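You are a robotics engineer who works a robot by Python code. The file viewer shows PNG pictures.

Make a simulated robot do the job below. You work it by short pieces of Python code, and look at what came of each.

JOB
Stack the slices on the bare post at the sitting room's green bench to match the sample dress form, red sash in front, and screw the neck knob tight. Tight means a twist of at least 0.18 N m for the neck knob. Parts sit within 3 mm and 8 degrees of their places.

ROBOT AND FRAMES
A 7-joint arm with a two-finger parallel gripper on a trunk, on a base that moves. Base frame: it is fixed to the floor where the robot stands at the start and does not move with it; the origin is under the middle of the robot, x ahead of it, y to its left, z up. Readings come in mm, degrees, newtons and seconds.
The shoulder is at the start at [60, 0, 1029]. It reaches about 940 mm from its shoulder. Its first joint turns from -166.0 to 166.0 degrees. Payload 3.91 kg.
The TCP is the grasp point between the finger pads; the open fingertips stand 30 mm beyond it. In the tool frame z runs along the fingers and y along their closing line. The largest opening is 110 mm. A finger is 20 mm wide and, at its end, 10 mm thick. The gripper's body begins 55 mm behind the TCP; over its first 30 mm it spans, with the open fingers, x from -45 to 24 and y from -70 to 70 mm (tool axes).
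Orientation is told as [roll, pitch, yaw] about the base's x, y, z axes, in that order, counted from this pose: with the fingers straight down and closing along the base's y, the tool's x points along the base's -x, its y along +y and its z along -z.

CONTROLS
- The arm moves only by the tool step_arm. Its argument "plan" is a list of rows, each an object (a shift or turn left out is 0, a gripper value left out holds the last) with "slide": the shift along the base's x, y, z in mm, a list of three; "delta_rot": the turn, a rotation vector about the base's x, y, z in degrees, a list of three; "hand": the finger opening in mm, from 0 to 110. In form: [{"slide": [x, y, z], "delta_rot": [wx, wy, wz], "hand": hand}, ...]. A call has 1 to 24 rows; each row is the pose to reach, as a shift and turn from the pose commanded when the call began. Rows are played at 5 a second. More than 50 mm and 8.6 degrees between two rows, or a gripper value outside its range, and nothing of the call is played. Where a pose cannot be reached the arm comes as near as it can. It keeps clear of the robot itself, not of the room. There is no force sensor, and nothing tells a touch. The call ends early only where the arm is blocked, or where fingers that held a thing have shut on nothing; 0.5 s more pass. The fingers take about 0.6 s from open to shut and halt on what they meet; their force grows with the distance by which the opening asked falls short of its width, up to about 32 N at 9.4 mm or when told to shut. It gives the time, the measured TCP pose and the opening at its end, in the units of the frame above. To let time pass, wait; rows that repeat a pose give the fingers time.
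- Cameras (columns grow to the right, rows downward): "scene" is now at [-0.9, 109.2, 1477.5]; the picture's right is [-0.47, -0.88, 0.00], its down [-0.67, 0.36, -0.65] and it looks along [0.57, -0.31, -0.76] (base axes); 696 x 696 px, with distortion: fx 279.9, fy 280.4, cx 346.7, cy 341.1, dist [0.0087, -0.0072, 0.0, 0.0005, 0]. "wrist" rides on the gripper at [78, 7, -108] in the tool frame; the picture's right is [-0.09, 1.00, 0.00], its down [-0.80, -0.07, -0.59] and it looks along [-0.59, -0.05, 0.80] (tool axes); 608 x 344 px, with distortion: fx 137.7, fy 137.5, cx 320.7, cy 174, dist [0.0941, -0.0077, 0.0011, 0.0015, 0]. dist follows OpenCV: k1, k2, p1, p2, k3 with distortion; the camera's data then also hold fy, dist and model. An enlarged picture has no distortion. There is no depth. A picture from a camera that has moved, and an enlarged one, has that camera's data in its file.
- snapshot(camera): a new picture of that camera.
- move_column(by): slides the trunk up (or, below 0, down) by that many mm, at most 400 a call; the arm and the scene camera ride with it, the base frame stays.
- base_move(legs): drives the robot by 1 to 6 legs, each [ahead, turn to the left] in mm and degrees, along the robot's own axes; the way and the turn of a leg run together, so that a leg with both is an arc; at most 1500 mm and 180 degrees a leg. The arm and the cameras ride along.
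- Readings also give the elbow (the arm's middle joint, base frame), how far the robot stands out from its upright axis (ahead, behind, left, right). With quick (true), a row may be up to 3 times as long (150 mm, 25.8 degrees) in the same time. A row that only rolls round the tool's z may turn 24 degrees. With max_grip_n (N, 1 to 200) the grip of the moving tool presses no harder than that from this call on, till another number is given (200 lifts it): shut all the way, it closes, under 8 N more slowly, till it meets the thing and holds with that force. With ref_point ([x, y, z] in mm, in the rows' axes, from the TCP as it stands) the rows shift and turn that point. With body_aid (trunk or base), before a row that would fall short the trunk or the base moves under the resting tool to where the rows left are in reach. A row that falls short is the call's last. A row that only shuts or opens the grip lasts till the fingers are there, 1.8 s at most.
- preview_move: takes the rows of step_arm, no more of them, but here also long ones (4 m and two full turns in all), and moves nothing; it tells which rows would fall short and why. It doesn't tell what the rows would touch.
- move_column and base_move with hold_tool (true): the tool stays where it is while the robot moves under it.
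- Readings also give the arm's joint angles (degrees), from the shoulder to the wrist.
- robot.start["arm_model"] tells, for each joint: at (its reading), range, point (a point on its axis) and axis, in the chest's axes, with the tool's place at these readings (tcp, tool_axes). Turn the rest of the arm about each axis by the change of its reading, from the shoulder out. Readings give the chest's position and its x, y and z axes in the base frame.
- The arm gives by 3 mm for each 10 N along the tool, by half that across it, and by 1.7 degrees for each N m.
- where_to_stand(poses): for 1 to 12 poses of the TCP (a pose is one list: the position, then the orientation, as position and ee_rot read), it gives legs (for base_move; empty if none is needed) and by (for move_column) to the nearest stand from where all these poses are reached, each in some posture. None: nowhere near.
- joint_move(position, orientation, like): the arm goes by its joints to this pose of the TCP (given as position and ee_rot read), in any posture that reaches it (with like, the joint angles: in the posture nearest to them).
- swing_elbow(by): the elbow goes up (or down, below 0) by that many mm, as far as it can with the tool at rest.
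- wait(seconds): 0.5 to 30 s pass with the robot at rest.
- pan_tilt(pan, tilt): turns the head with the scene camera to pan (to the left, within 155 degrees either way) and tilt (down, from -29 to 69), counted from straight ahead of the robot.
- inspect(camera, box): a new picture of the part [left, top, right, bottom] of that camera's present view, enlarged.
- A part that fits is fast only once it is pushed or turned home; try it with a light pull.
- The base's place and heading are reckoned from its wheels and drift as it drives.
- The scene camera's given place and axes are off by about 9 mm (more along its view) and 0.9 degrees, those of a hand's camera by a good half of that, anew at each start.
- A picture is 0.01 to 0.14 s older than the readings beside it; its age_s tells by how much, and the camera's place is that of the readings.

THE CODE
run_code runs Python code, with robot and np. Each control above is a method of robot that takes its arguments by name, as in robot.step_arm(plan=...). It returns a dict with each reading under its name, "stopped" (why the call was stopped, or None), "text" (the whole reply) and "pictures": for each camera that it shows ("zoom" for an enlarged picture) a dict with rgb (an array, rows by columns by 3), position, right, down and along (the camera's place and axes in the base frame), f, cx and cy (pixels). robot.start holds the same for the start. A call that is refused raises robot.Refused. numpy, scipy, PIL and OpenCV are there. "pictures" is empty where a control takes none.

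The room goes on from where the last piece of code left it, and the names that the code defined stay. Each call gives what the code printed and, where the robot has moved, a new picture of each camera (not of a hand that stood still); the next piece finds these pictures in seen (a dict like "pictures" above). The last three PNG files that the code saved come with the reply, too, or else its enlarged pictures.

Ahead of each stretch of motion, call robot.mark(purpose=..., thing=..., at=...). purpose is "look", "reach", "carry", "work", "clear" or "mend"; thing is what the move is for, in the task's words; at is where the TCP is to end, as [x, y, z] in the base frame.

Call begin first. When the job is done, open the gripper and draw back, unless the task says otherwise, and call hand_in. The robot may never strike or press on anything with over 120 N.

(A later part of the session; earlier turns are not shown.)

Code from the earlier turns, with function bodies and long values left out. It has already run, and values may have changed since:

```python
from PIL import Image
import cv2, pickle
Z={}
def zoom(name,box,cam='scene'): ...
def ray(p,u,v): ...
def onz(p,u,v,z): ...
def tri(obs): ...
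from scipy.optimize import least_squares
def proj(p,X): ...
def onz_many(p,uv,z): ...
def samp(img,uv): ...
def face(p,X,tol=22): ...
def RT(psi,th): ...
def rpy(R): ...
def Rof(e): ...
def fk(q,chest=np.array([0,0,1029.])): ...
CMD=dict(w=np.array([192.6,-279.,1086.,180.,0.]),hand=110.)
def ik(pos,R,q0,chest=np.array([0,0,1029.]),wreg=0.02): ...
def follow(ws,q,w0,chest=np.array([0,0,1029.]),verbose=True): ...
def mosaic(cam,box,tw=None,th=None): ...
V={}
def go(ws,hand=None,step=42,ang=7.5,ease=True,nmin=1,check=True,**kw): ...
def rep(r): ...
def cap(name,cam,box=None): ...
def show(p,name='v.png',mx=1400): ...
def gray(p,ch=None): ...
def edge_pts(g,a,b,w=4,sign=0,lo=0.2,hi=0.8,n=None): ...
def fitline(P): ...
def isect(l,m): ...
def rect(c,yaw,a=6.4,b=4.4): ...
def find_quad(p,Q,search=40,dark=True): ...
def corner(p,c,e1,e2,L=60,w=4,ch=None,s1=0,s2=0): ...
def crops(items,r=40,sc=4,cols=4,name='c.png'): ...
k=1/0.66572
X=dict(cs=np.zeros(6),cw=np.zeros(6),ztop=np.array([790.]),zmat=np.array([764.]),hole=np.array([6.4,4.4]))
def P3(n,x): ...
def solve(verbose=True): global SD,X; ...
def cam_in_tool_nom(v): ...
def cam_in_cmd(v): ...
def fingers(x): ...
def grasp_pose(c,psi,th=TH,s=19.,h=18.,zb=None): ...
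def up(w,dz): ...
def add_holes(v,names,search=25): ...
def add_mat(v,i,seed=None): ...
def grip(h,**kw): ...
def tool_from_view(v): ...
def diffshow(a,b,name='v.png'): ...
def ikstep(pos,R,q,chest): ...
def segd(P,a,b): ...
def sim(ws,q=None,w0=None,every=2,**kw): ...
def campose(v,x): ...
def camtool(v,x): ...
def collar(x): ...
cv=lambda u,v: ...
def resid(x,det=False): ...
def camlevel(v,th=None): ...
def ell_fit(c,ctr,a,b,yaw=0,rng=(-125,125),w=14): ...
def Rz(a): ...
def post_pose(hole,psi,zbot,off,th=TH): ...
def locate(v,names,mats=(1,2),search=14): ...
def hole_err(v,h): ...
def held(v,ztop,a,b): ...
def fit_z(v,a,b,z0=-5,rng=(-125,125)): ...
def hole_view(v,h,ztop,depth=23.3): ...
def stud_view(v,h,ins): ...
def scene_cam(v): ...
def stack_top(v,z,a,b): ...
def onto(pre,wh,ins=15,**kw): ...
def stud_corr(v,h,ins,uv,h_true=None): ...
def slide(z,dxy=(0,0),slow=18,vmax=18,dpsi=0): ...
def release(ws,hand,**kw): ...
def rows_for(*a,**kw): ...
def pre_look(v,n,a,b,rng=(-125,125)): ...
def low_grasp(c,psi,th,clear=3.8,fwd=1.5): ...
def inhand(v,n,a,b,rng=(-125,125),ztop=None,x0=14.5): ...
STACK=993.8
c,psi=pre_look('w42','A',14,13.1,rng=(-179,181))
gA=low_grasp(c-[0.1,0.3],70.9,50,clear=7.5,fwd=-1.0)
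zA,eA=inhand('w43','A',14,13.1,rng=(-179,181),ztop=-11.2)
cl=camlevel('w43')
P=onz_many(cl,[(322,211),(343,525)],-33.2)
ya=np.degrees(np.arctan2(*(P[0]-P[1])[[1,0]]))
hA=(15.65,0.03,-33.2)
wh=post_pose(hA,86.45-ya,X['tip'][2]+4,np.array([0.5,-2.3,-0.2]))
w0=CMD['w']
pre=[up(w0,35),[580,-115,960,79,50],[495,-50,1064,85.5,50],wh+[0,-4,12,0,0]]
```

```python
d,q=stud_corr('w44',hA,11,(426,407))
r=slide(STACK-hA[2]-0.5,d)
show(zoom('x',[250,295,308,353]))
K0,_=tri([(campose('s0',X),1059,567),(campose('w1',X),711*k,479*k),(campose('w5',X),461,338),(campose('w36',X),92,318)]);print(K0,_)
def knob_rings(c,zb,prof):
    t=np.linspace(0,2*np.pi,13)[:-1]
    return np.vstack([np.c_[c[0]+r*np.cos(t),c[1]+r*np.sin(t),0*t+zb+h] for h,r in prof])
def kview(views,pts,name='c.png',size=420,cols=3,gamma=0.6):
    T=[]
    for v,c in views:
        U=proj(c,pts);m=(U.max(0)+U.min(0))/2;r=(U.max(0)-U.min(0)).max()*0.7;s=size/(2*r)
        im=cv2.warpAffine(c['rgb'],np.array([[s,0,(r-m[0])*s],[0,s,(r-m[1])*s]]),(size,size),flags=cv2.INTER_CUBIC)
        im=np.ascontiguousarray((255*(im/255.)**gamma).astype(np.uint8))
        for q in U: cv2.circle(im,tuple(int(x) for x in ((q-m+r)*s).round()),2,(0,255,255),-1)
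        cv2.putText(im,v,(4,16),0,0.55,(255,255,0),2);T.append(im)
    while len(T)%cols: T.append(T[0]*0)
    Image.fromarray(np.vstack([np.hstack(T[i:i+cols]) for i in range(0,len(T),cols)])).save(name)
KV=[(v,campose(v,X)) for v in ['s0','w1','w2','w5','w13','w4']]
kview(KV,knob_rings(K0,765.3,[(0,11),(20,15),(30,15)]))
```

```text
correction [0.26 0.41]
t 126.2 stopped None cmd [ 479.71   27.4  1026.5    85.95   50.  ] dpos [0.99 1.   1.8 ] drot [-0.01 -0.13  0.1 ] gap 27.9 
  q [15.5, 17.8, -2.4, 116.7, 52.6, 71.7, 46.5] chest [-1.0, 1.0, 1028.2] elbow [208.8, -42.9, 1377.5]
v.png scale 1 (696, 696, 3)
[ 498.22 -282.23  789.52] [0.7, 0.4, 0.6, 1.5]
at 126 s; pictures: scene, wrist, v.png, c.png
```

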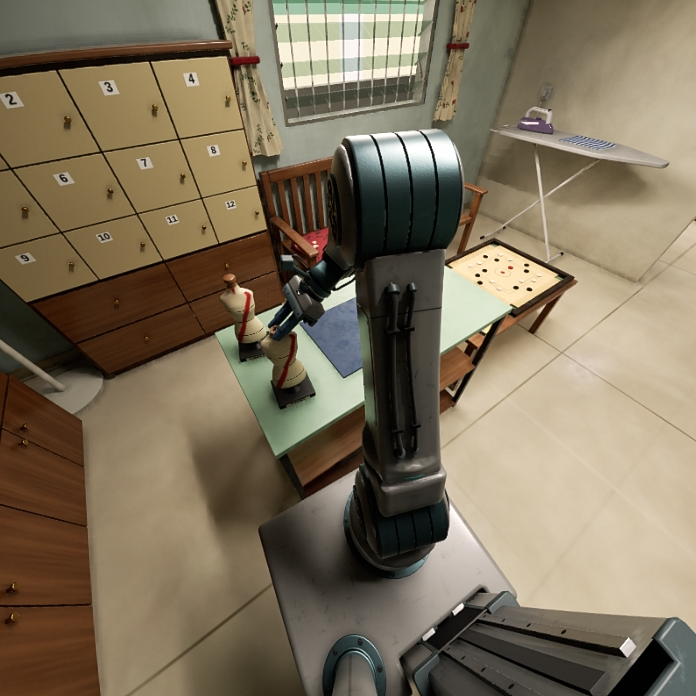

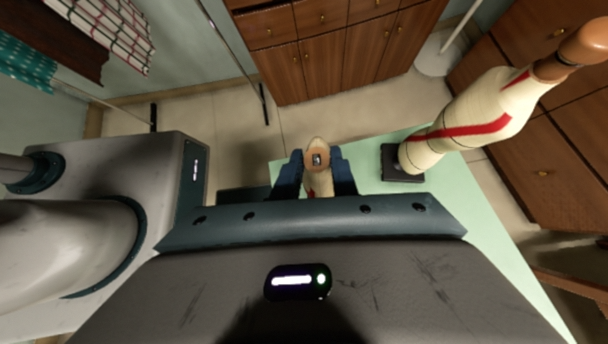

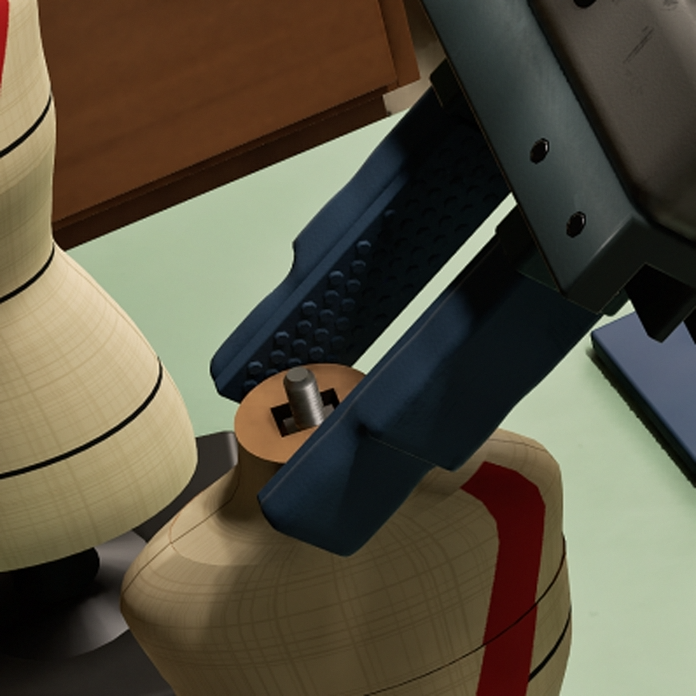

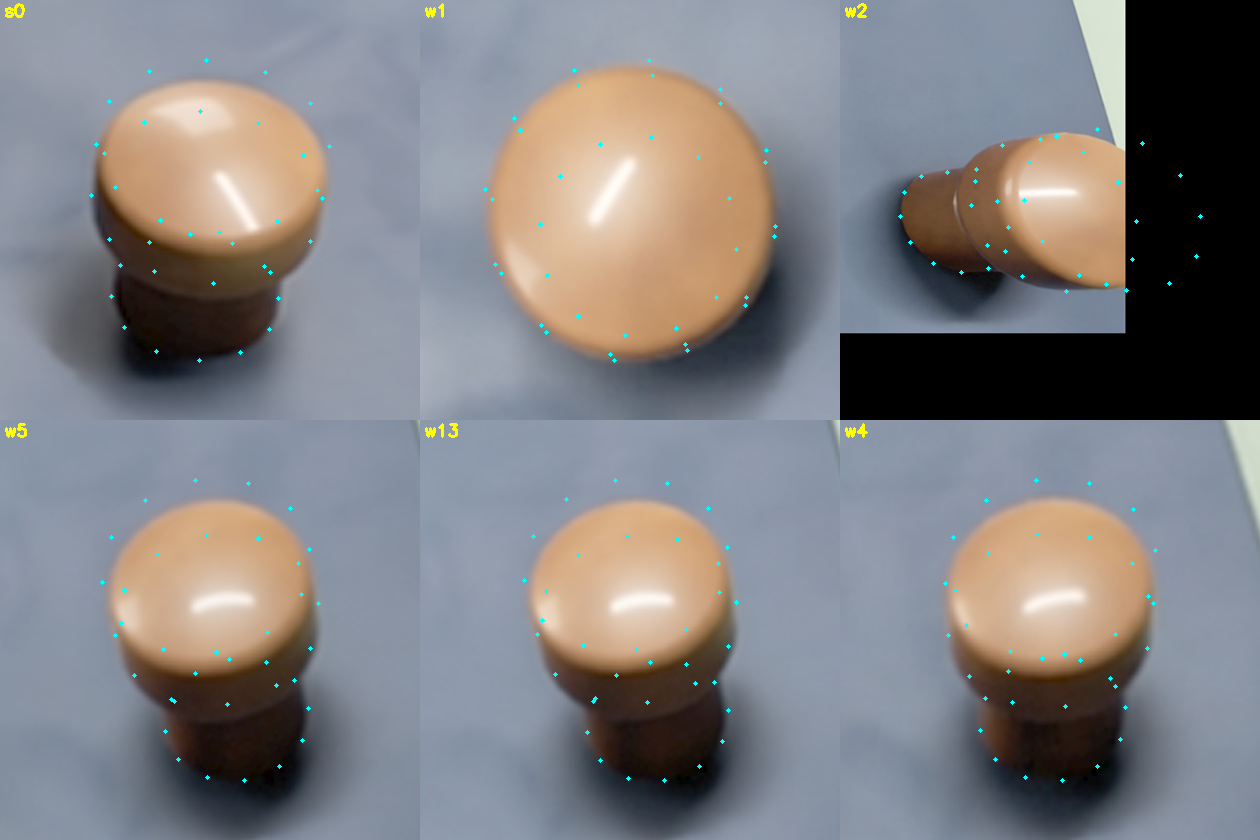

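```python
w0=CMD['w']
gK=np.array([498.2,-281.0,807.8,215,0.])
ws=[w0+[0,-12,36,1,-1],[488,-140,1020,145,22],up(gK,45)]
q=sim(ws+[gK],every=4);q=sim([up(gK,40),[488,-130,1030,280,0],[481,30,1085,335,0],[481,40,1072,340,0]],q=q,w0=gK,every=4)
robot.mark(purpose='clear',thing='neck slice',at=ws[0][:3].tolist())
r=grip(52)
robot.mark(purpose='reach',thing='neck knob',at=gK[:3].tolist())
r=go(ws)
cap('w45','wrist',[262,85,380,205])
def camcmd(v):
    c=camlevel(v);w=V[v]['cmd'];R=Rz(w[3]);return dict(c,position=w[:3]+R@c['position'],right=R@c['right'],down=R@c['down'],along=R@c['along'])
kview([('w45',camcmd('w45'))],knob_rings(gK,765.9,[(0,11),(18,15),(26,15)]),size=700,cols=1)
cap('s45','scene',[210,265,326,415]);stack_top('s45',1016,13.9,13.05)
```

```text
rows 22
[ 480.   22. 1047.   86.   50.] q [ 16.  16.  -3. 115.  51.  74.  49.] elb [ 197.  -40. 1382.] fore/hand post [228, 23] samp [334, 218]
[ 483.  -61. 1049.  110.   37.] q [17. 23. -4. 99. 28. 86. 39.] elb [ 231.  -56. 1364.] fore/hand post [284, 102] samp [347, 253]
[ 487. -124. 1027.  138.   25.] q [18. 26. -4. 93. 10. 84. 18.] elb [ 250.  -63. 1353.] fore/hand post [288, 162] samp [340, 291]
[ 491. -185.  996.  166.   15.] q [21. 27. -2. 95. -2. 72. -8.] elb [ 251.  -75. 1350.] fore/hand post [287, 223] samp [348, 328]
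[ 495. -241.  949.  194.    6.] q [ 29.  29.   3. 100.  -6.  56. -37.] elb [ 250. -105. 1342.] fore/hand post [296, 279] samp [378, 371]
[ 498. -281.  829.  215.    0.] q [ 38.  42.   8. 101.  -8.  38. -61.] elb [ 282. -169. 1288.] fore/hand post [301, 320] samp [414, 414]
[ 498. -281.  808.  215.    0.] q [ 38.  44.   7. 101.  -9.  35. -61.] elb [ 291. -174. 1276.] fore/hand post [297, 320] samp [414, 414]
rows 20
[ 498. -281.  828.  215.    0.] q [ 38.  42.   8. 101.  -8.  38. -61.] elb [ 282. -169. 1287.] fore/hand post [300, 320] samp [414, 414]
[ 495. -235.  952.  236.    0.] q [ 40.  27.  15. 103.  -9.  51. -77.] elb [ 222. -125. 1350.] fore/hand post [300, 274] samp [388, 375]
[ 490. -168. 1007.  264.    0.] q [ 41.  19.  24. 106.  -9.  56. -98.] elb [ 188.  -92. 1375.] fore/hand post [275, 207] samp [358, 322]
[ 486.  -92. 1049.  293.    0.] q [  41.   13.   33.  108.   -8.   61. -118.] elb [ 163.  -61. 1391.] fore/hand post [259, 132] samp [335, 270]
[ 482.   -4. 1081.  322.    0.] q [  37.   10.   41.  107.   -7.   65. -136.] elb [ 149.  -36. 1397.] fore/hand post [259, 66] samp [322, 226]
[ 481.   40. 1072.  340.    0.] q [  34.   11.   45.  108.   -9.   64. -146.] elb [ 158.  -34. 1395.] fore/hand post [247, 42] samp [307, 212]
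t 126.8 stopped None cmd [ 479.71   27.4  1026.5    85.95   50.  ] dpos [-0.41  0.2  -0.2 ] drot [ 0.19 -0.21  0.02] gap 51.7 
  q [15.6, 18.0, -2.3, 116.8, 52.7, 71.5, 46.2] chest [-0.8, 1.1, 1027.9] elbow [207.4, -44.1, 1374.8]
t 131.5 stopped None cmd [ 498.2 -281.   852.8  215.     0. ] dpos [-0.4  0.9  0.7] drot [-0.14  0.02  0.  ] gap 51.7 
  q [39.2, 38.9, 8.8, 101.5, -8.8, 40.2, -60.6] chest [-0.8, 1.1, 1028.0] elbow [271.7, -164.9, 1300.2]
match 0.94 shift -0.8 -1.0
stack top 1015.8
s.png scale 0.9658246656760773 (1346, 1041, 3)
at 132 s; pictures: scene, wrist, c.png, s.png
```

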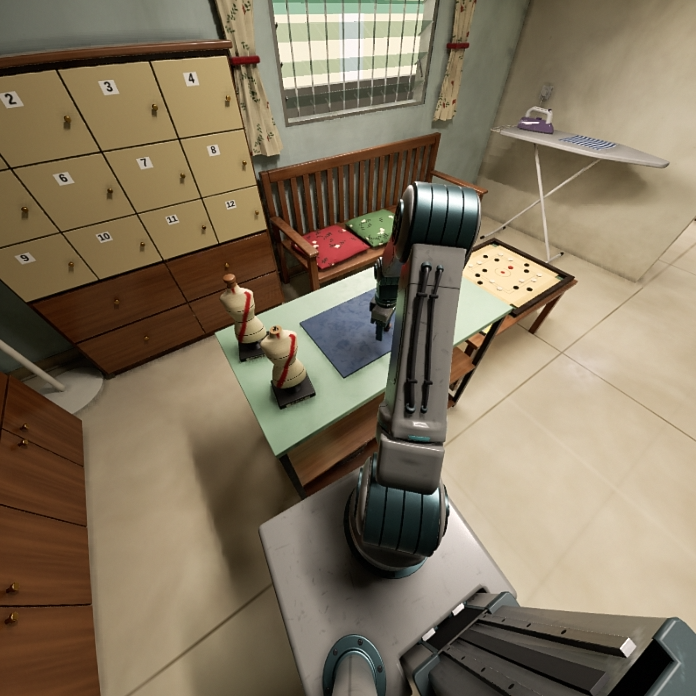

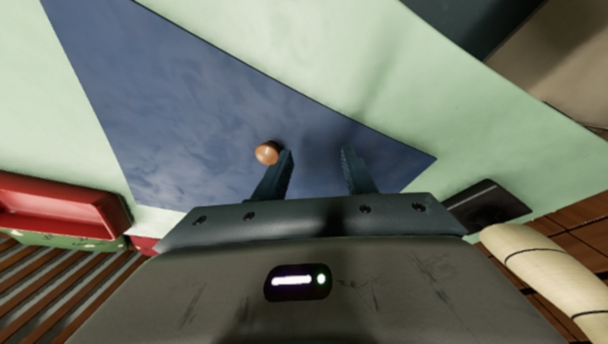

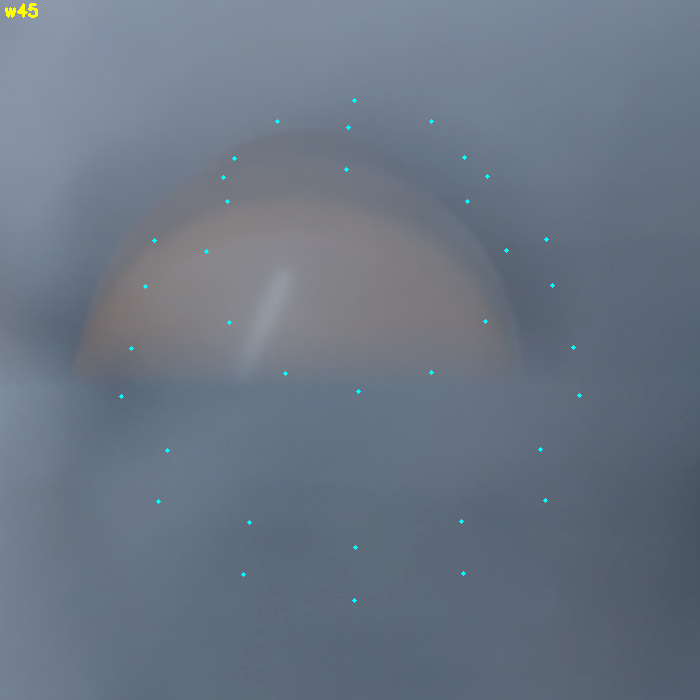

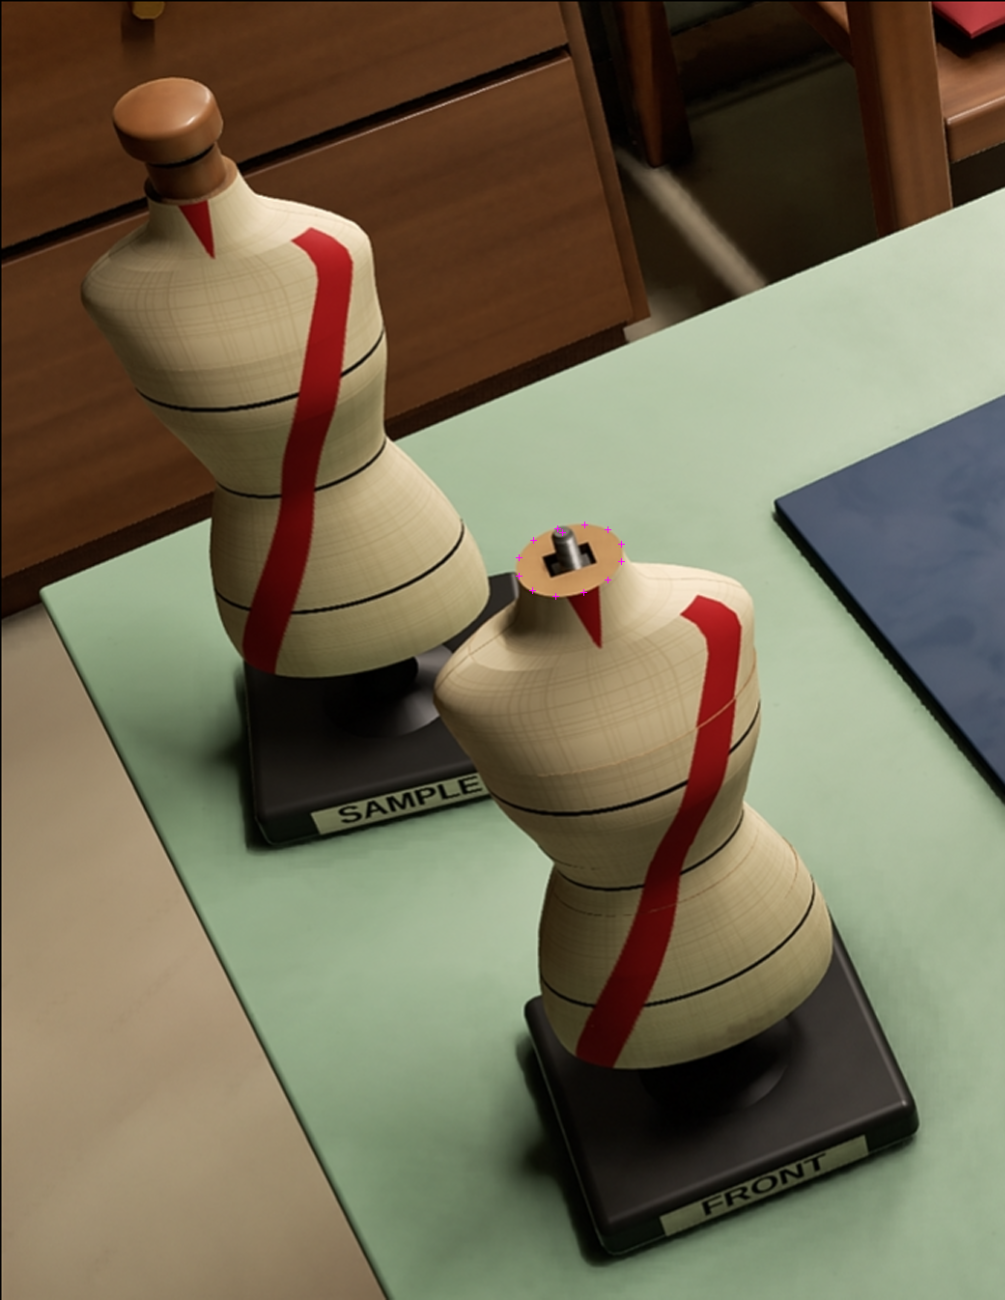

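```python
cap('w46','wrist',[225,105,380,205]);show(V['w46'])
cap('s46','scene',[320,270,436,386]);show(V['s46'],'s.png')
cap('w47','wrist',[225,125,326,182]);print(robot.snapshot(camera='wrist')['text'])
c=camcmd('w46');print(c['position'])
show(V['w47'],'c.png')
```

```text
v.png scale 1 (592, 909, 3)
s.png scale 1 (694, 694, 3)
taken
[ 434.9  -313.12  953.89]
c.png scale 1 (338, 596, 3)
at 132 s; pictures: v.png, s.png, c.png
```

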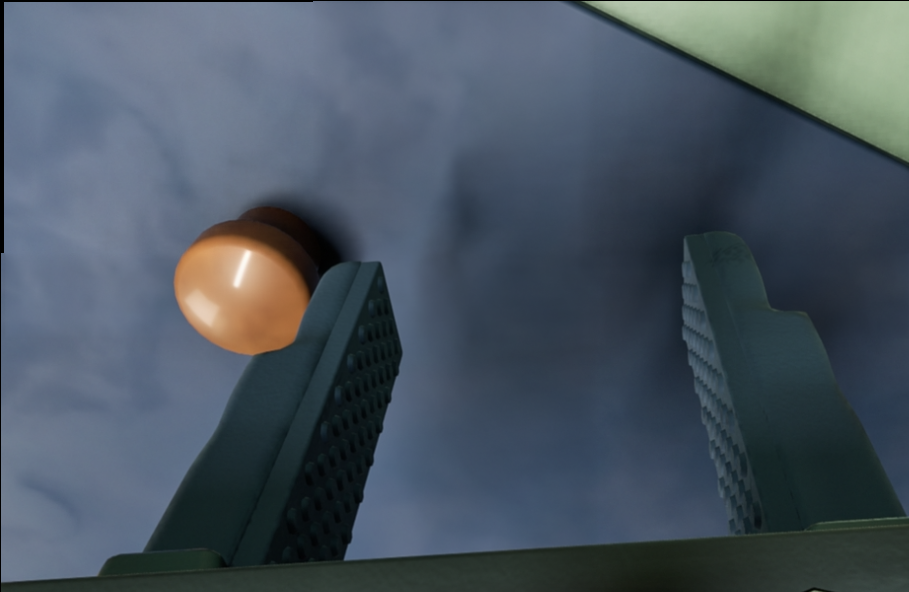

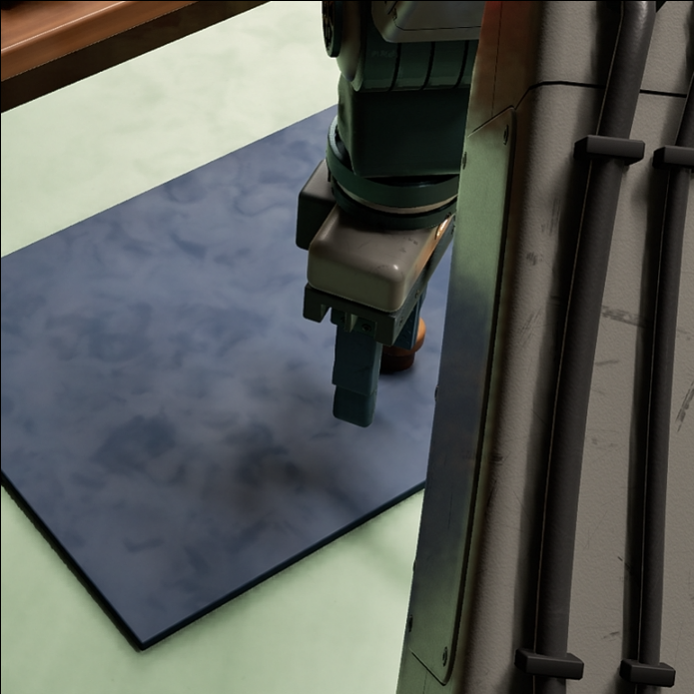

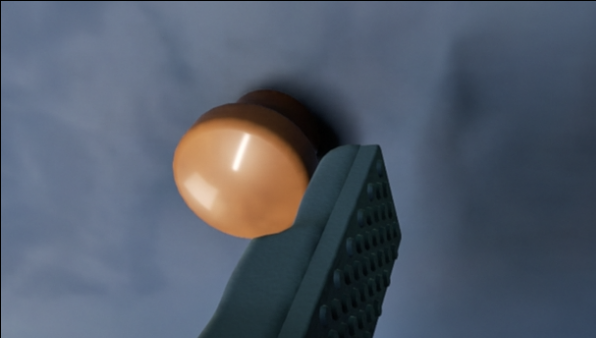

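```python
Kn=onz(camcmd('w46'),243,291,791.3);print(Kn)
gK=np.r_[Kn[:2],807.8,222,0.]
robot.mark(purpose='reach',thing='neck knob',at=gK[:3].tolist())
r=go([up(gK,30)],step=28)
cap('w48','wrist',[262,105,370,205])
kview([('w48',camcmd('w48'))],knob_rings(gK,765.9,[(0,11),(18,15),(26,15)]),size=700,cols=1);show(V['w48'])
```

```text
[ 544.22 -330.31  791.3 ]
t 132.9 stopped None cmd [ 544.22 -330.31  837.8   222.      0.  ] dpos [1.28 0.31 0.  ] drot [ 0.09  0.35 -0.  ] gap 51.7 
  q [41.0, 48.2, 10.4, 85.6, -10.6, 47.4, -68.7] chest [-0.7, 0.9, 1028.0] elbow [297.1, -198.3, 1253.5]
v.png scale 1 (593, 639, 3)
at 133 s; pictures: scene, wrist, c.png, v.png
```

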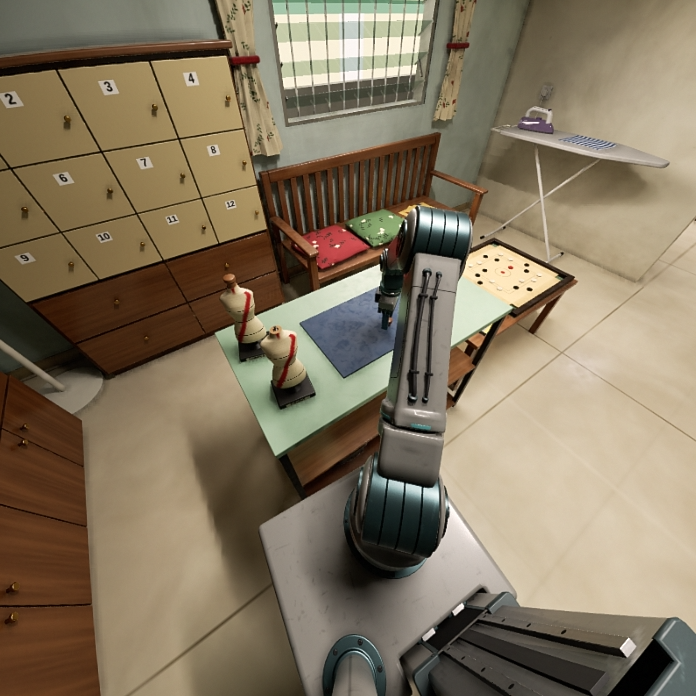

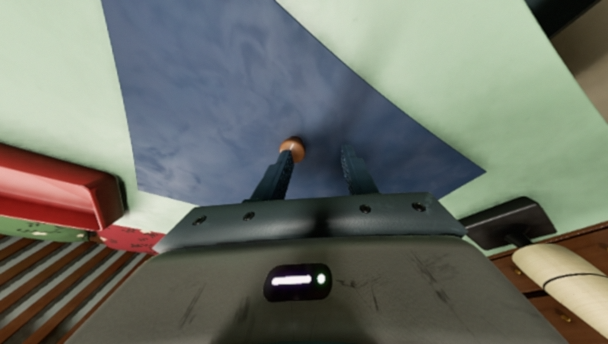

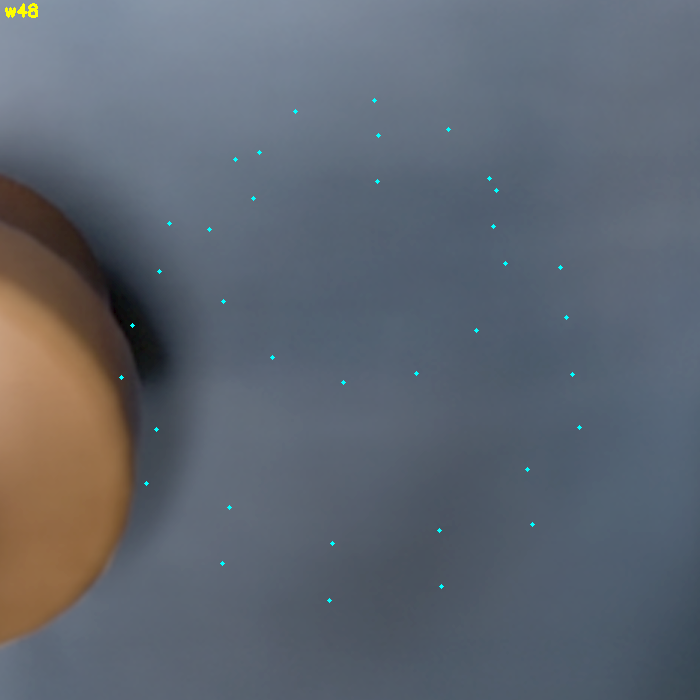

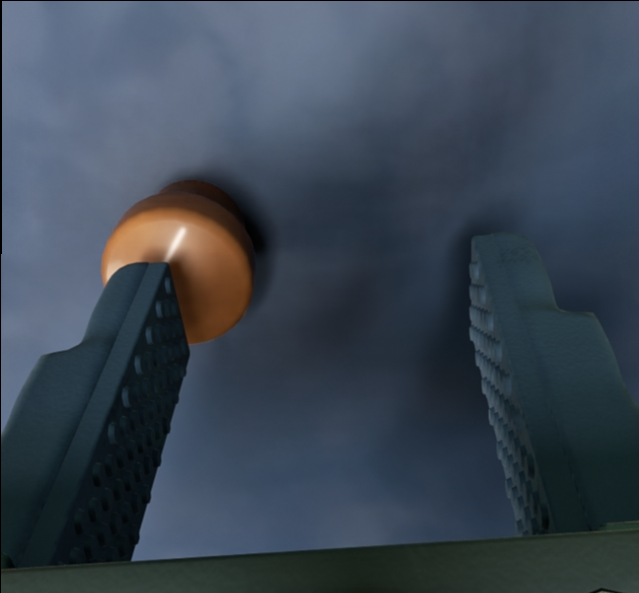

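```python
K1=onz(camcmd('w48'),177,272,791.3);print(K1)
r=rep(robot.wait(seconds=0.5))
cap('w49','wrist',[262,105,370,205]);show(np.hstack([V['w48']['rgb'],V['w49']['rgb']]))
```

```text
[ 564.34 -352.01  791.3 ]
t 133.4 stopped None cmd [ 544.22 -330.31  837.8   222.      0.  ] dpos [1.18 0.31 0.2 ] drot [-0.06  0.22 -0.  ] gap 51.7 
  q [41.0, 48.1, 10.4, 85.8, -10.6, 47.2, -68.6] chest [-0.6, 0.9, 1028.0] elbow [297.1, -198.3, 1253.5]
v.png scale 1 (593, 1278, 3)
at 133 s; pictures: scene, wrist, v.png
```

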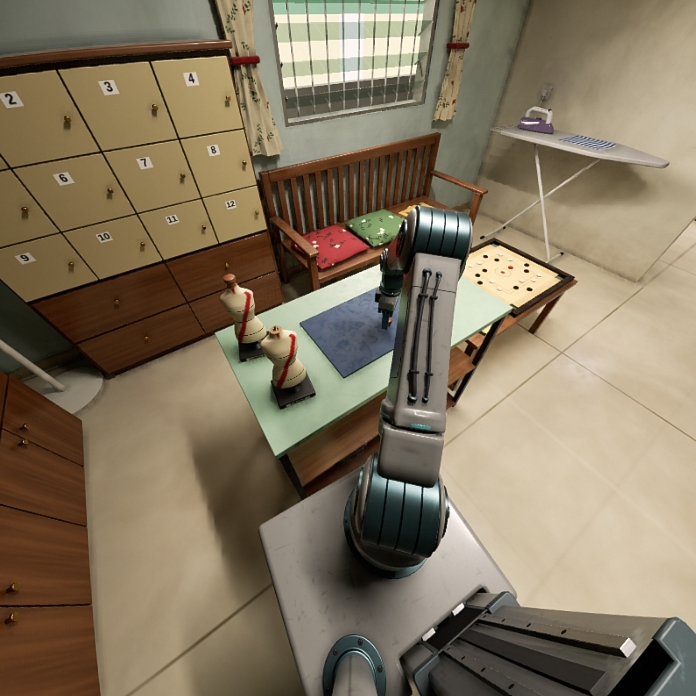

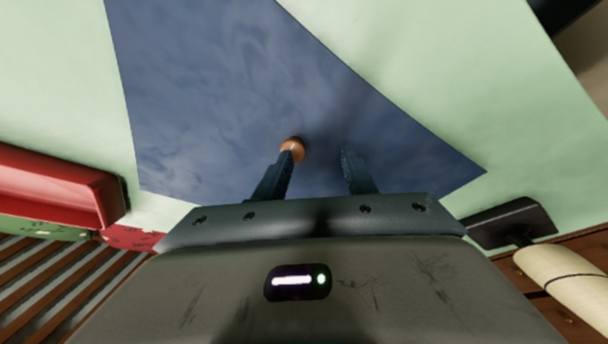

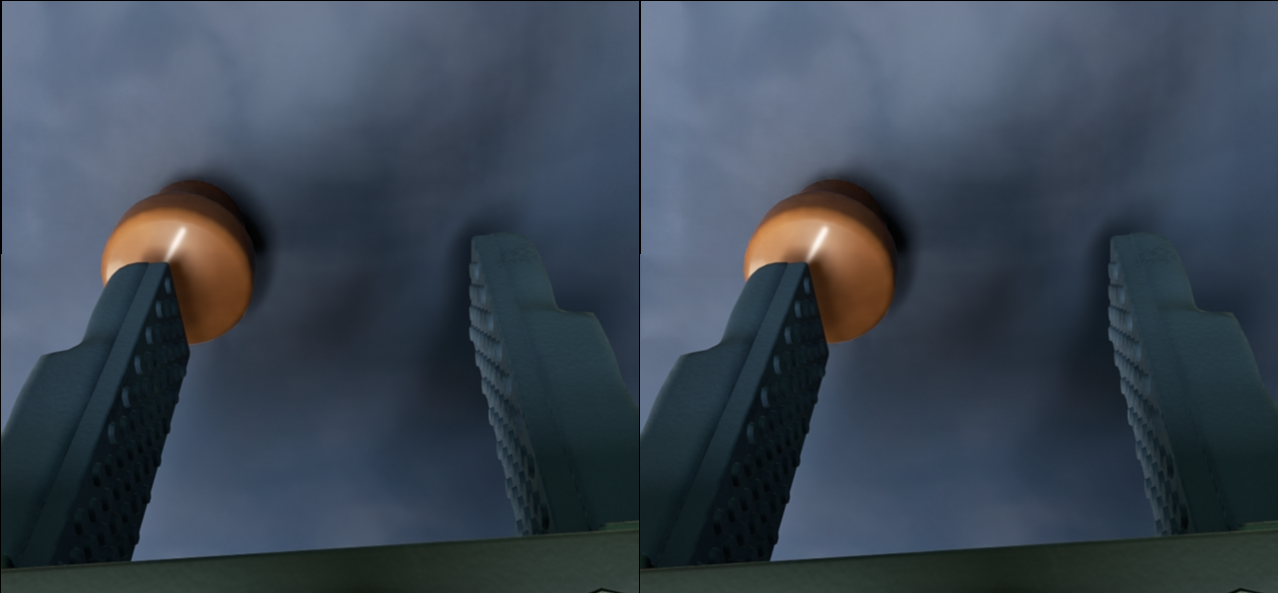

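```python
gK=np.r_[K1[:2],807.8,225,0.]
robot.mark(purpose='reach',thing='neck knob',at=gK[:3].tolist())
r=go([up(gK,22)],step=18)
cap('w50','wrist',[262,105,370,205])
from scipy.spatial import ConvexHull
def kprof(pp):
    R,hl,hu,rl,ru=pp
    return [(hl+rl-rl*np.sin(a),R-rl+rl*np.cos(a)) for a in np.radians([0,15,30,45,60])]+[(hu-ru+ru*np.sin(a),R-ru+ru*np.cos(a)) for a in np.radians([0,15,30,45,60])]
def khull(c,xy,zb,pp):
    t=np.linspace(0,2*np.pi,49)[:-1]
    U=proj(c,np.vstack([np.c_[xy[0]+r*np.cos(t),xy[1]+r*np.sin(t),0*t+zb+h] for h,r in kprof(pp)]));return U,ConvexHull(U)
def kedges(c,xy,zb,pp,w=6,excl=38):
    U,H=khull(c,xy,zb,pp);P=U[H.vertices];m=P.mean(0);d=proj(c,np.r_[xy[:2],zb])[0]-m;sep=np.linalg.norm(d);d/=sep
    im=cv2.GaussianBlur(c['rgb'].astype(np.float32),(0,0),0.7);g=(im[...,0]-im[...,2])/(im[...,0]+im[...,2]+30);E=[]
    for i in range(len(P)):
        a,b=P[i],P[(i+1)%len(P)];n=(a+b)/2-m;rr=np.linalg.norm(n);n/=rr
        if n@d>np.cos(np.radians(excl+10*(sep>rr))) and sep>0.25*rr: continue
        t=b-a;E.append(edge_pts(g,a,b,w=w,sign=-np.sign(np.array([t[1],-t[0]])@n),n=1,lo=.5,hi=.5))
    return np.vstack(E)
def kres(c,E,xy,zb,pp):
    U,H=khull(c,xy,zb,pp);return (E@H.equations[:,:2].T+H.equations[:,2]).max(1)
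pp=np.array([14.8,17,27,2,2.5]);KV=[(v,campose(v,X)) for v in ['s0','w1','w5','w13','w4','w7','w12']]
EE=[kedges(c,K0,765.3,pp,w=3) for v,c in KV]
s=least_squares(lambda x:np.r_[np.concatenate([kres(c,E,x[:2],765.3,x[2:]) for (v,c),E in zip(KV,EE)]),(x[5:]-2.5)/1.5],np.r_[K0[:2],pp],loss='soft_l1',f_scale=0.5)
print(s.x,np.median(np.abs(s.fun)));pp=s.x[2:]
def kfit(c,xy,zb,freez=False):
    x=np.r_[xy[:2],zb]
    for w in [14,6,4]:
        E=kedges(c,x[:2],x[2],pp,w=w)
        s=least_squares(lambda y:np.r_[kres(c,E,y[:2],y[2],pp),(y[2]-zb)*(0.01 if freez else 30)],x,loss='cauchy' if w<10 else 'soft_l1',f_scale=1);x=s.x
    print('knob',x,'res',np.median(np.abs(s.fun)));return x
c=camcmd('w50');kfit(c,gK,765.8,True);K2=kfit(c,gK,765.8)
kview([('w50',c)],knob_rings(K2,K2[2],[(0,11),kprof(pp)[1],kprof(pp)[6]]),size=700,cols=1);print(CMD['w'])
```

```text
t 134.5 stopped None cmd [ 564.34 -352.01  829.8   225.      0.  ] dpos [0.06 0.11 0.2 ] drot [ 0.    0.14 -0.2 ] gap 51.7 
  q [41.5, 52.7, 11.0, 77.9, -11.4, 50.7, -72.3] chest [-0.6, 0.9, 1028.0] elbow [307.9, -208.4, 1228.3]
[ 498.34 -282.37   14.98    1.23   27.92   22.77    2.88] 0.18197522016748735
knob [ 565.68 -349.9   763.76] res 0.34476291103743506
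knob [ 564.74 -350.79  765.8 ] res 0.7577902567920756
[ 564.34 -352.01  829.8   225.      0.  ]
at 134 s; pictures: scene, wrist, c.png
```

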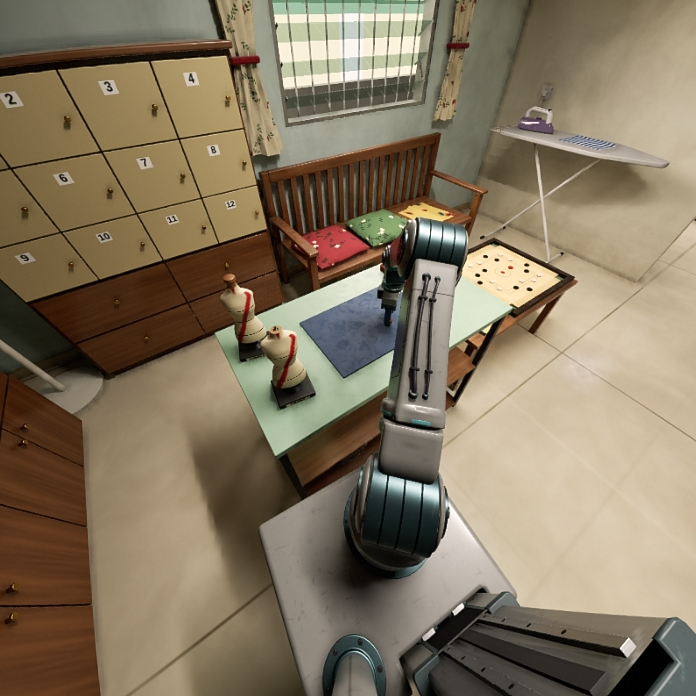

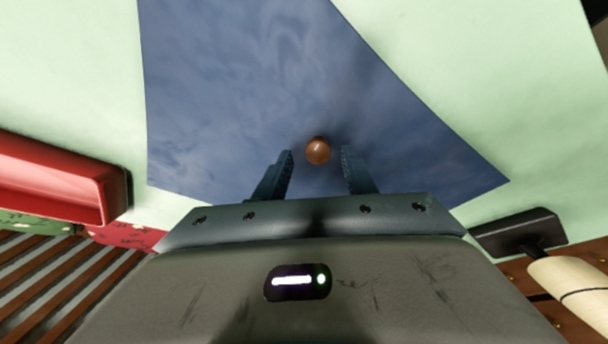

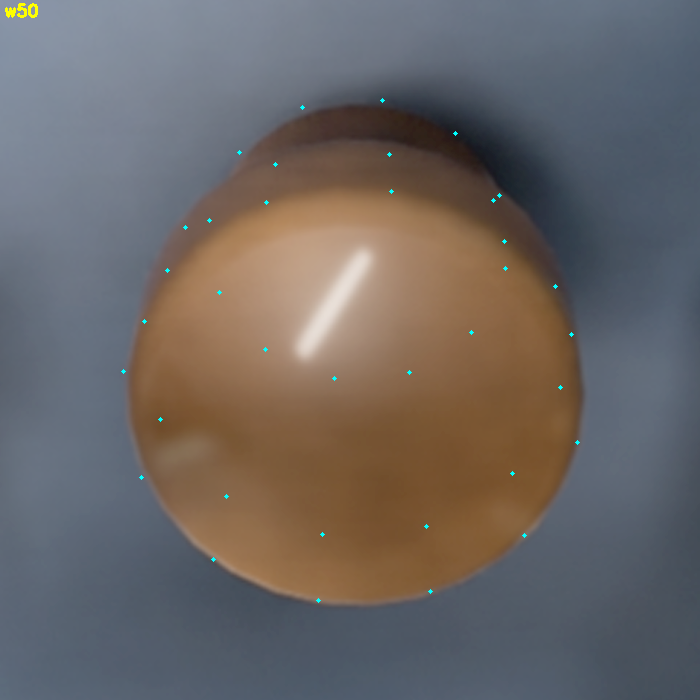

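```python
gK=np.array([565.1,-350.4,807.8,225,0.])
r=go([gK],step=15)
cap('w51','wrist',[262,105,370,205]);K3=kfit(camlevel('w51'),[0,0],-42.5)
assert np.abs(K3[:2]).max()<2.5
r=grip(0,max_grip_n=16)
cap('w52','wrist',[262,105,370,205]);c=camlevel('w52');kfit(c,[0,0],-42.5,True);K3=kfit(c,[0,0],-42.5)
kview([('w52',c)],np.vstack([knob_rings(K3,K3[2],[(0,11),kprof(pp)[6]]),[[x,y,z] for x in (-9.6,0,9.6) for y in (-14.7,14.7) for z in (-30,-18)]]),size=800,cols=1)
```

```text
t 135.5 stopped None cmd [ 565.1 -350.4  807.8  225.     0. ] dpos [ 0.1  0.  -0.1] drot [ 0.    0.14 -0.2 ] gap 51.7 
  q [41.1, 54.7, 10.6, 77.9, -11.7, 48.5, -71.8] chest [-0.6, 0.9, 1028.0] elbow [316.8, -214.3, 1217.5]
knob [  0.43   0.09 -42.5 ] res 1.0054578724198677
t 136.9 stopped None cmd [ 565.1 -350.4  807.8  225.     0. ] dpos [ 0.  -0.1 -0.1] drot [ 0.    0.14 -0.2 ] gap 28.5 
  q [41.1, 54.7, 10.6, 77.9, -11.7, 48.6, -71.8] chest [-0.6, 0.8, 1028.0] elbow [313.2, -212.2, 1217.8]
knob [ -1.25   0.59 -43.5 ] res 1.1638749688742962
knob [ -0.49   0.45 -42.5 ] res 1.2698519383342664
at 137 s; pictures: scene, wrist, c.png
```

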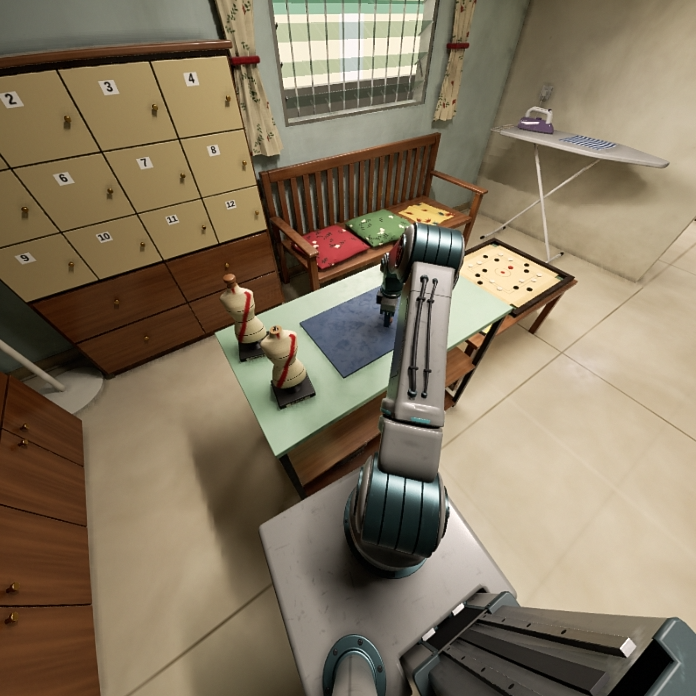

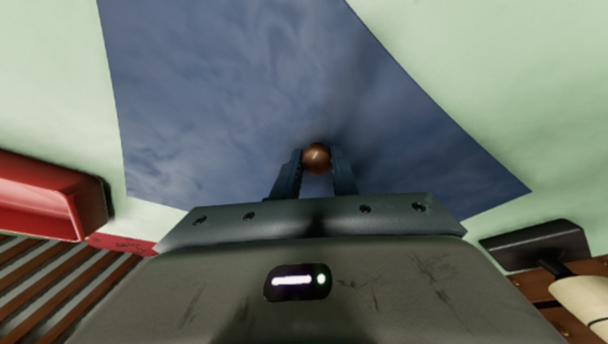

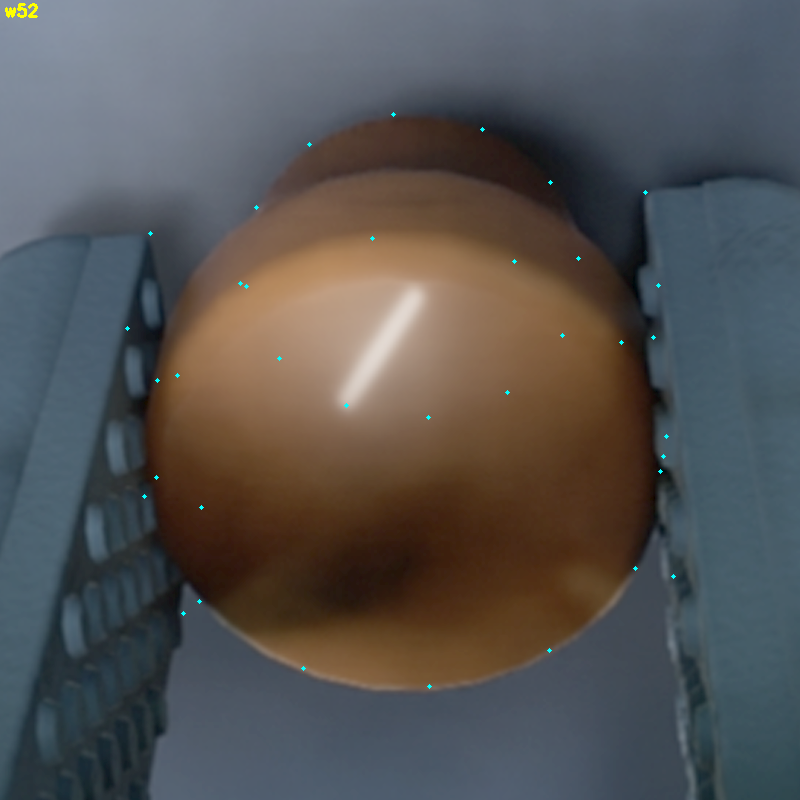

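```python
hK=np.array([-0.5,0.3,-42.5])
w0=CMD['w']
ws=[w0+[0,0,30,2,0],[510,-140,1045,290,0],[481.3,40.5,1103,350,0]]
q=sim(ws,every=4)
robot.mark(purpose='carry',thing='neck knob',at=[481.3,40.5,1066])
r=go(ws);print(r['text'])
cap('w53','wrist',[262,95,370,205]);show(V['w53'])
q=proj(camcmd('w53'),X['tip']+[0,0,0.3]);print(q);crops([('tip',V['w53'],q)],r=70,sc=6,cols=1)
show(zoom('x',[245,290,303,348]),'s.png')
```

```text
rows 19
[ 565. -350.  828.  226.    0.] q [ 42.  53.  11.  78. -12.  50. -73.] elb [ 308. -210. 1228.] fore/hand post [335, 398] samp [444, 454]
[ 545. -278.  958.  252.    0.] q [ 44.  36.  20.  89. -14.  58. -92.] elb [ 249. -163. 1316.] fore/hand post [335, 323] samp [406, 392]
[ 516. -170. 1030.  281.    0.] q [  45.   22.   31.   99.  -13.   62. -111.] elb [ 196. -107. 1368.] fore/hand post [294, 211] samp [357, 308]
[ 498.  -77. 1074.  310.    0.] q [  44.   14.   40.  104.  -10.   66. -131.] elb [ 164.  -67. 1389.] fore/hand post [274, 125] samp [336, 251]
[ 485.    9. 1100.  339.    0.] q [  42.   11.   49.  104.   -8.   69. -150.] elb [ 149.  -41. 1397.] fore/hand post [277, 76] samp [331, 222]
[ 481.   40. 1103.  350.    0.] q [  40.   11.   51.  104.   -9.   69. -156.] elb [ 150.  -36. 1397.] fore/hand post [278, 73] samp [329, 217]
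t 141.1 stopped None cmd [ 481.3   40.5 1103.   350.     0. ] dpos [-0.7 -1.8  0.4] drot [-0.06  0.21 -0.1 ] gap 28.5 
  q [38.3, 10.1, 49.2, 104.5, -8.1, 69.1, -156.5] chest [-0.5, 0.9, 1028.0] elbow [147.6, -32.5, 1395.1]
time_s: 141.1
position: [480.6, 38.7, 1103.4]
ee_rot: [0.1, -0.2, 169.9]
finger_gap: 28.5
joint angles: [38.3, 10.1, 49.2, 104.5, -8.1, 69.1, -156.5]
elbow: [147.6, -32.5, 1395.1]
joints allow a turn about the tool's z of: [330.0, -70.0]
trunk travel left (down, up): [-474.0, 136.0]
robot x, y, heading: [-2.3, -0.6, 0.1]
stands out: [583.0, 250.0, 258.0, 258.0]
chest position: [-0.5, 0.9, 1028.0]
chest axes: [[1.0, 0.0, -0.0002], [0.0, 1.0, 0.0], [0.0002, 0.0, 1.0]]
head pan, tilt: [-28.3, 49.3]
v.png scale 1 (650, 639, 3)
[[329.54 256.87]]
s.png scale 1 (696, 696, 3)
at 141 s; pictures: scene, wrist, v.png, c.png, s.png
```

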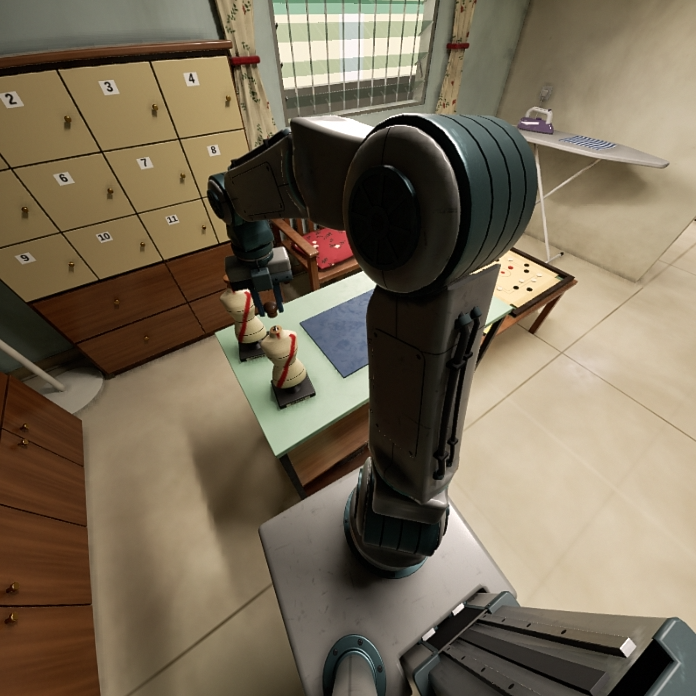

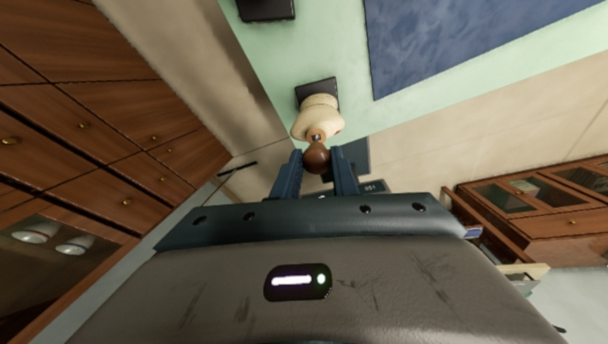

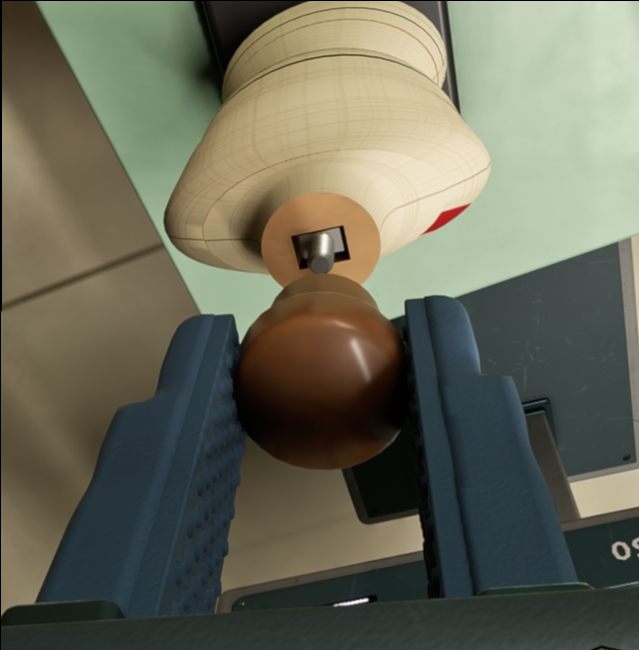

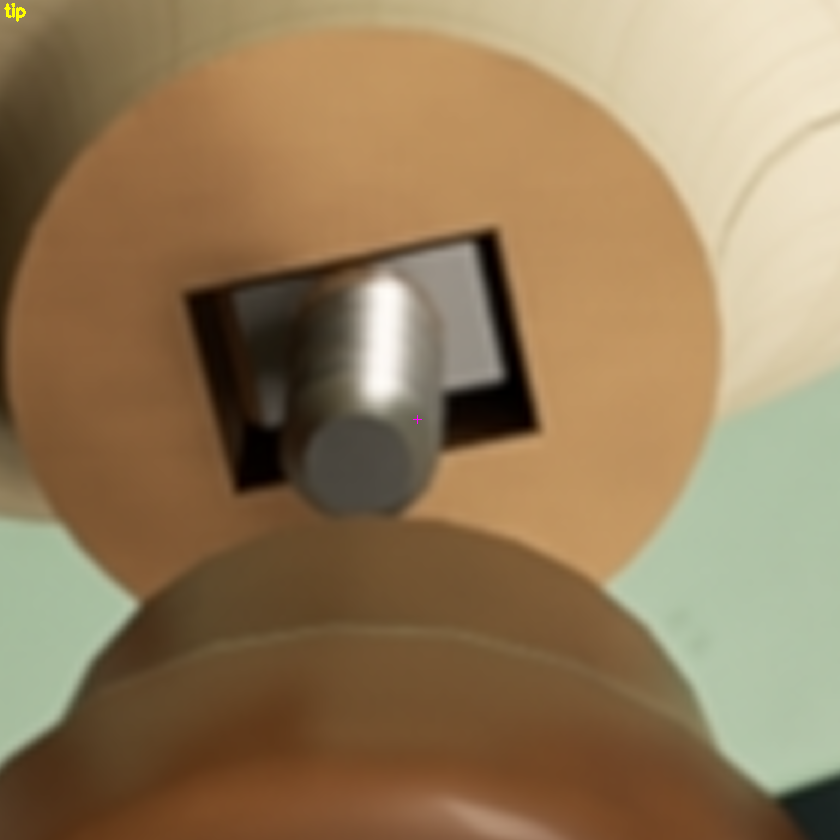

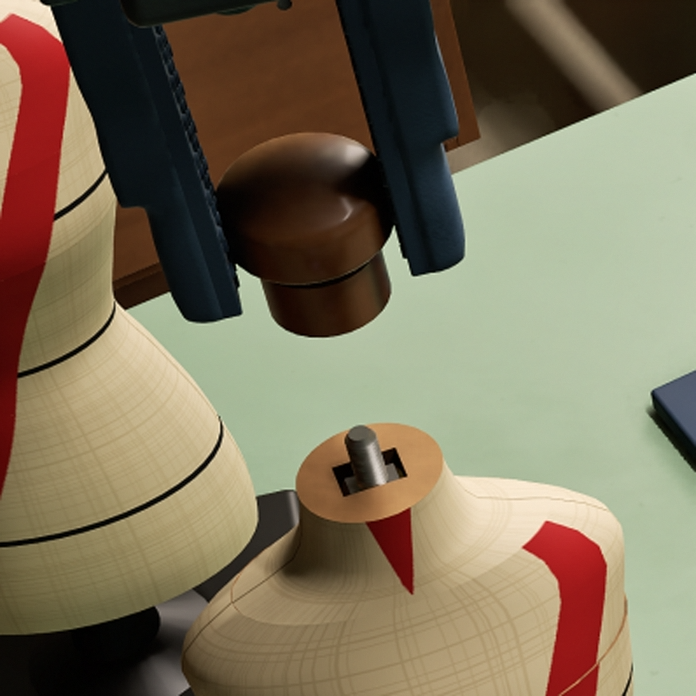

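```python
def zcam(p):
    c=campose('s0',X);c.update(rgb=p['rgb'],f=p['f']*(1+X['fs'][0]/100),cx=p['cx'],cy=p['cy']);return c
ZR=Z['x'];cz=zcam(ZR);sh=np.array([360,434.5])-proj(cz,X['tip'])[0];print(sh);cz['cx']+=sh[0];cz['cy']+=sh[1];CZ0=cz
def arc_fit(c,C,r,a0,a1,w=8,g=None):
    """edge points of a horizontal circle's arc"""
    a=np.radians(np.linspace(a0,a1,25));U=proj(c,C+np.c_[r*np.cos(a),r*np.sin(a),0*a])
    g=cv2.GaussianBlur(c['rgb'].astype(np.float32).mean(2),(0,0),0.8) if g is None else g
    return np.vstack([edge_pts(g,U[i],U[i+1],w=w,n=1,lo=.5,hi=.5) for i in range(24)])
cw_=camcmd('w53');tipw=np.array([330-61/6,257+45/6])
Kc=CMD['w'][:3]+Rz(350)@hK   # knob bottom centre, commanded frame
D=np.array([0,-2,34.5])
for w in [12,5]:
    E=arc_fit(cz,X['tip']+D,11,105,240,w=w)
    def f(x):
        W=onz_many(cz,E,X['tip'][2]+x[2]);return np.r_[(np.linalg.norm(W[:,:2]-X['tip'][:2]-x[:2],axis=1)-x[3])/0.15,(proj(cw_,Kc-x[:3])[0]-tipw)/0.5,(x[3]-11)/0.05]
    s=least_squares(f,np.r_[D,11],loss='soft_l1');D=s.x[:3]
print('knob bottom - tip',s.x,np.median(np.abs(s.fun)))
kview([('s',cz),('w',dict(cw_,position=cw_['position']+X['tip']+D-Kc))],np.vstack([knob_rings(X['tip']+D,X['tip'][2]+D[2],[(0,11),kprof(pp)[6]]),X['tip']]),size=700,cols=2)
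```

```text
[ 1.19 -2.79]
knob bottom - tip [ 1.07 -1.98 34.25 10.99] 0.15315748030203008
at 141 s; pictures: c.png
```

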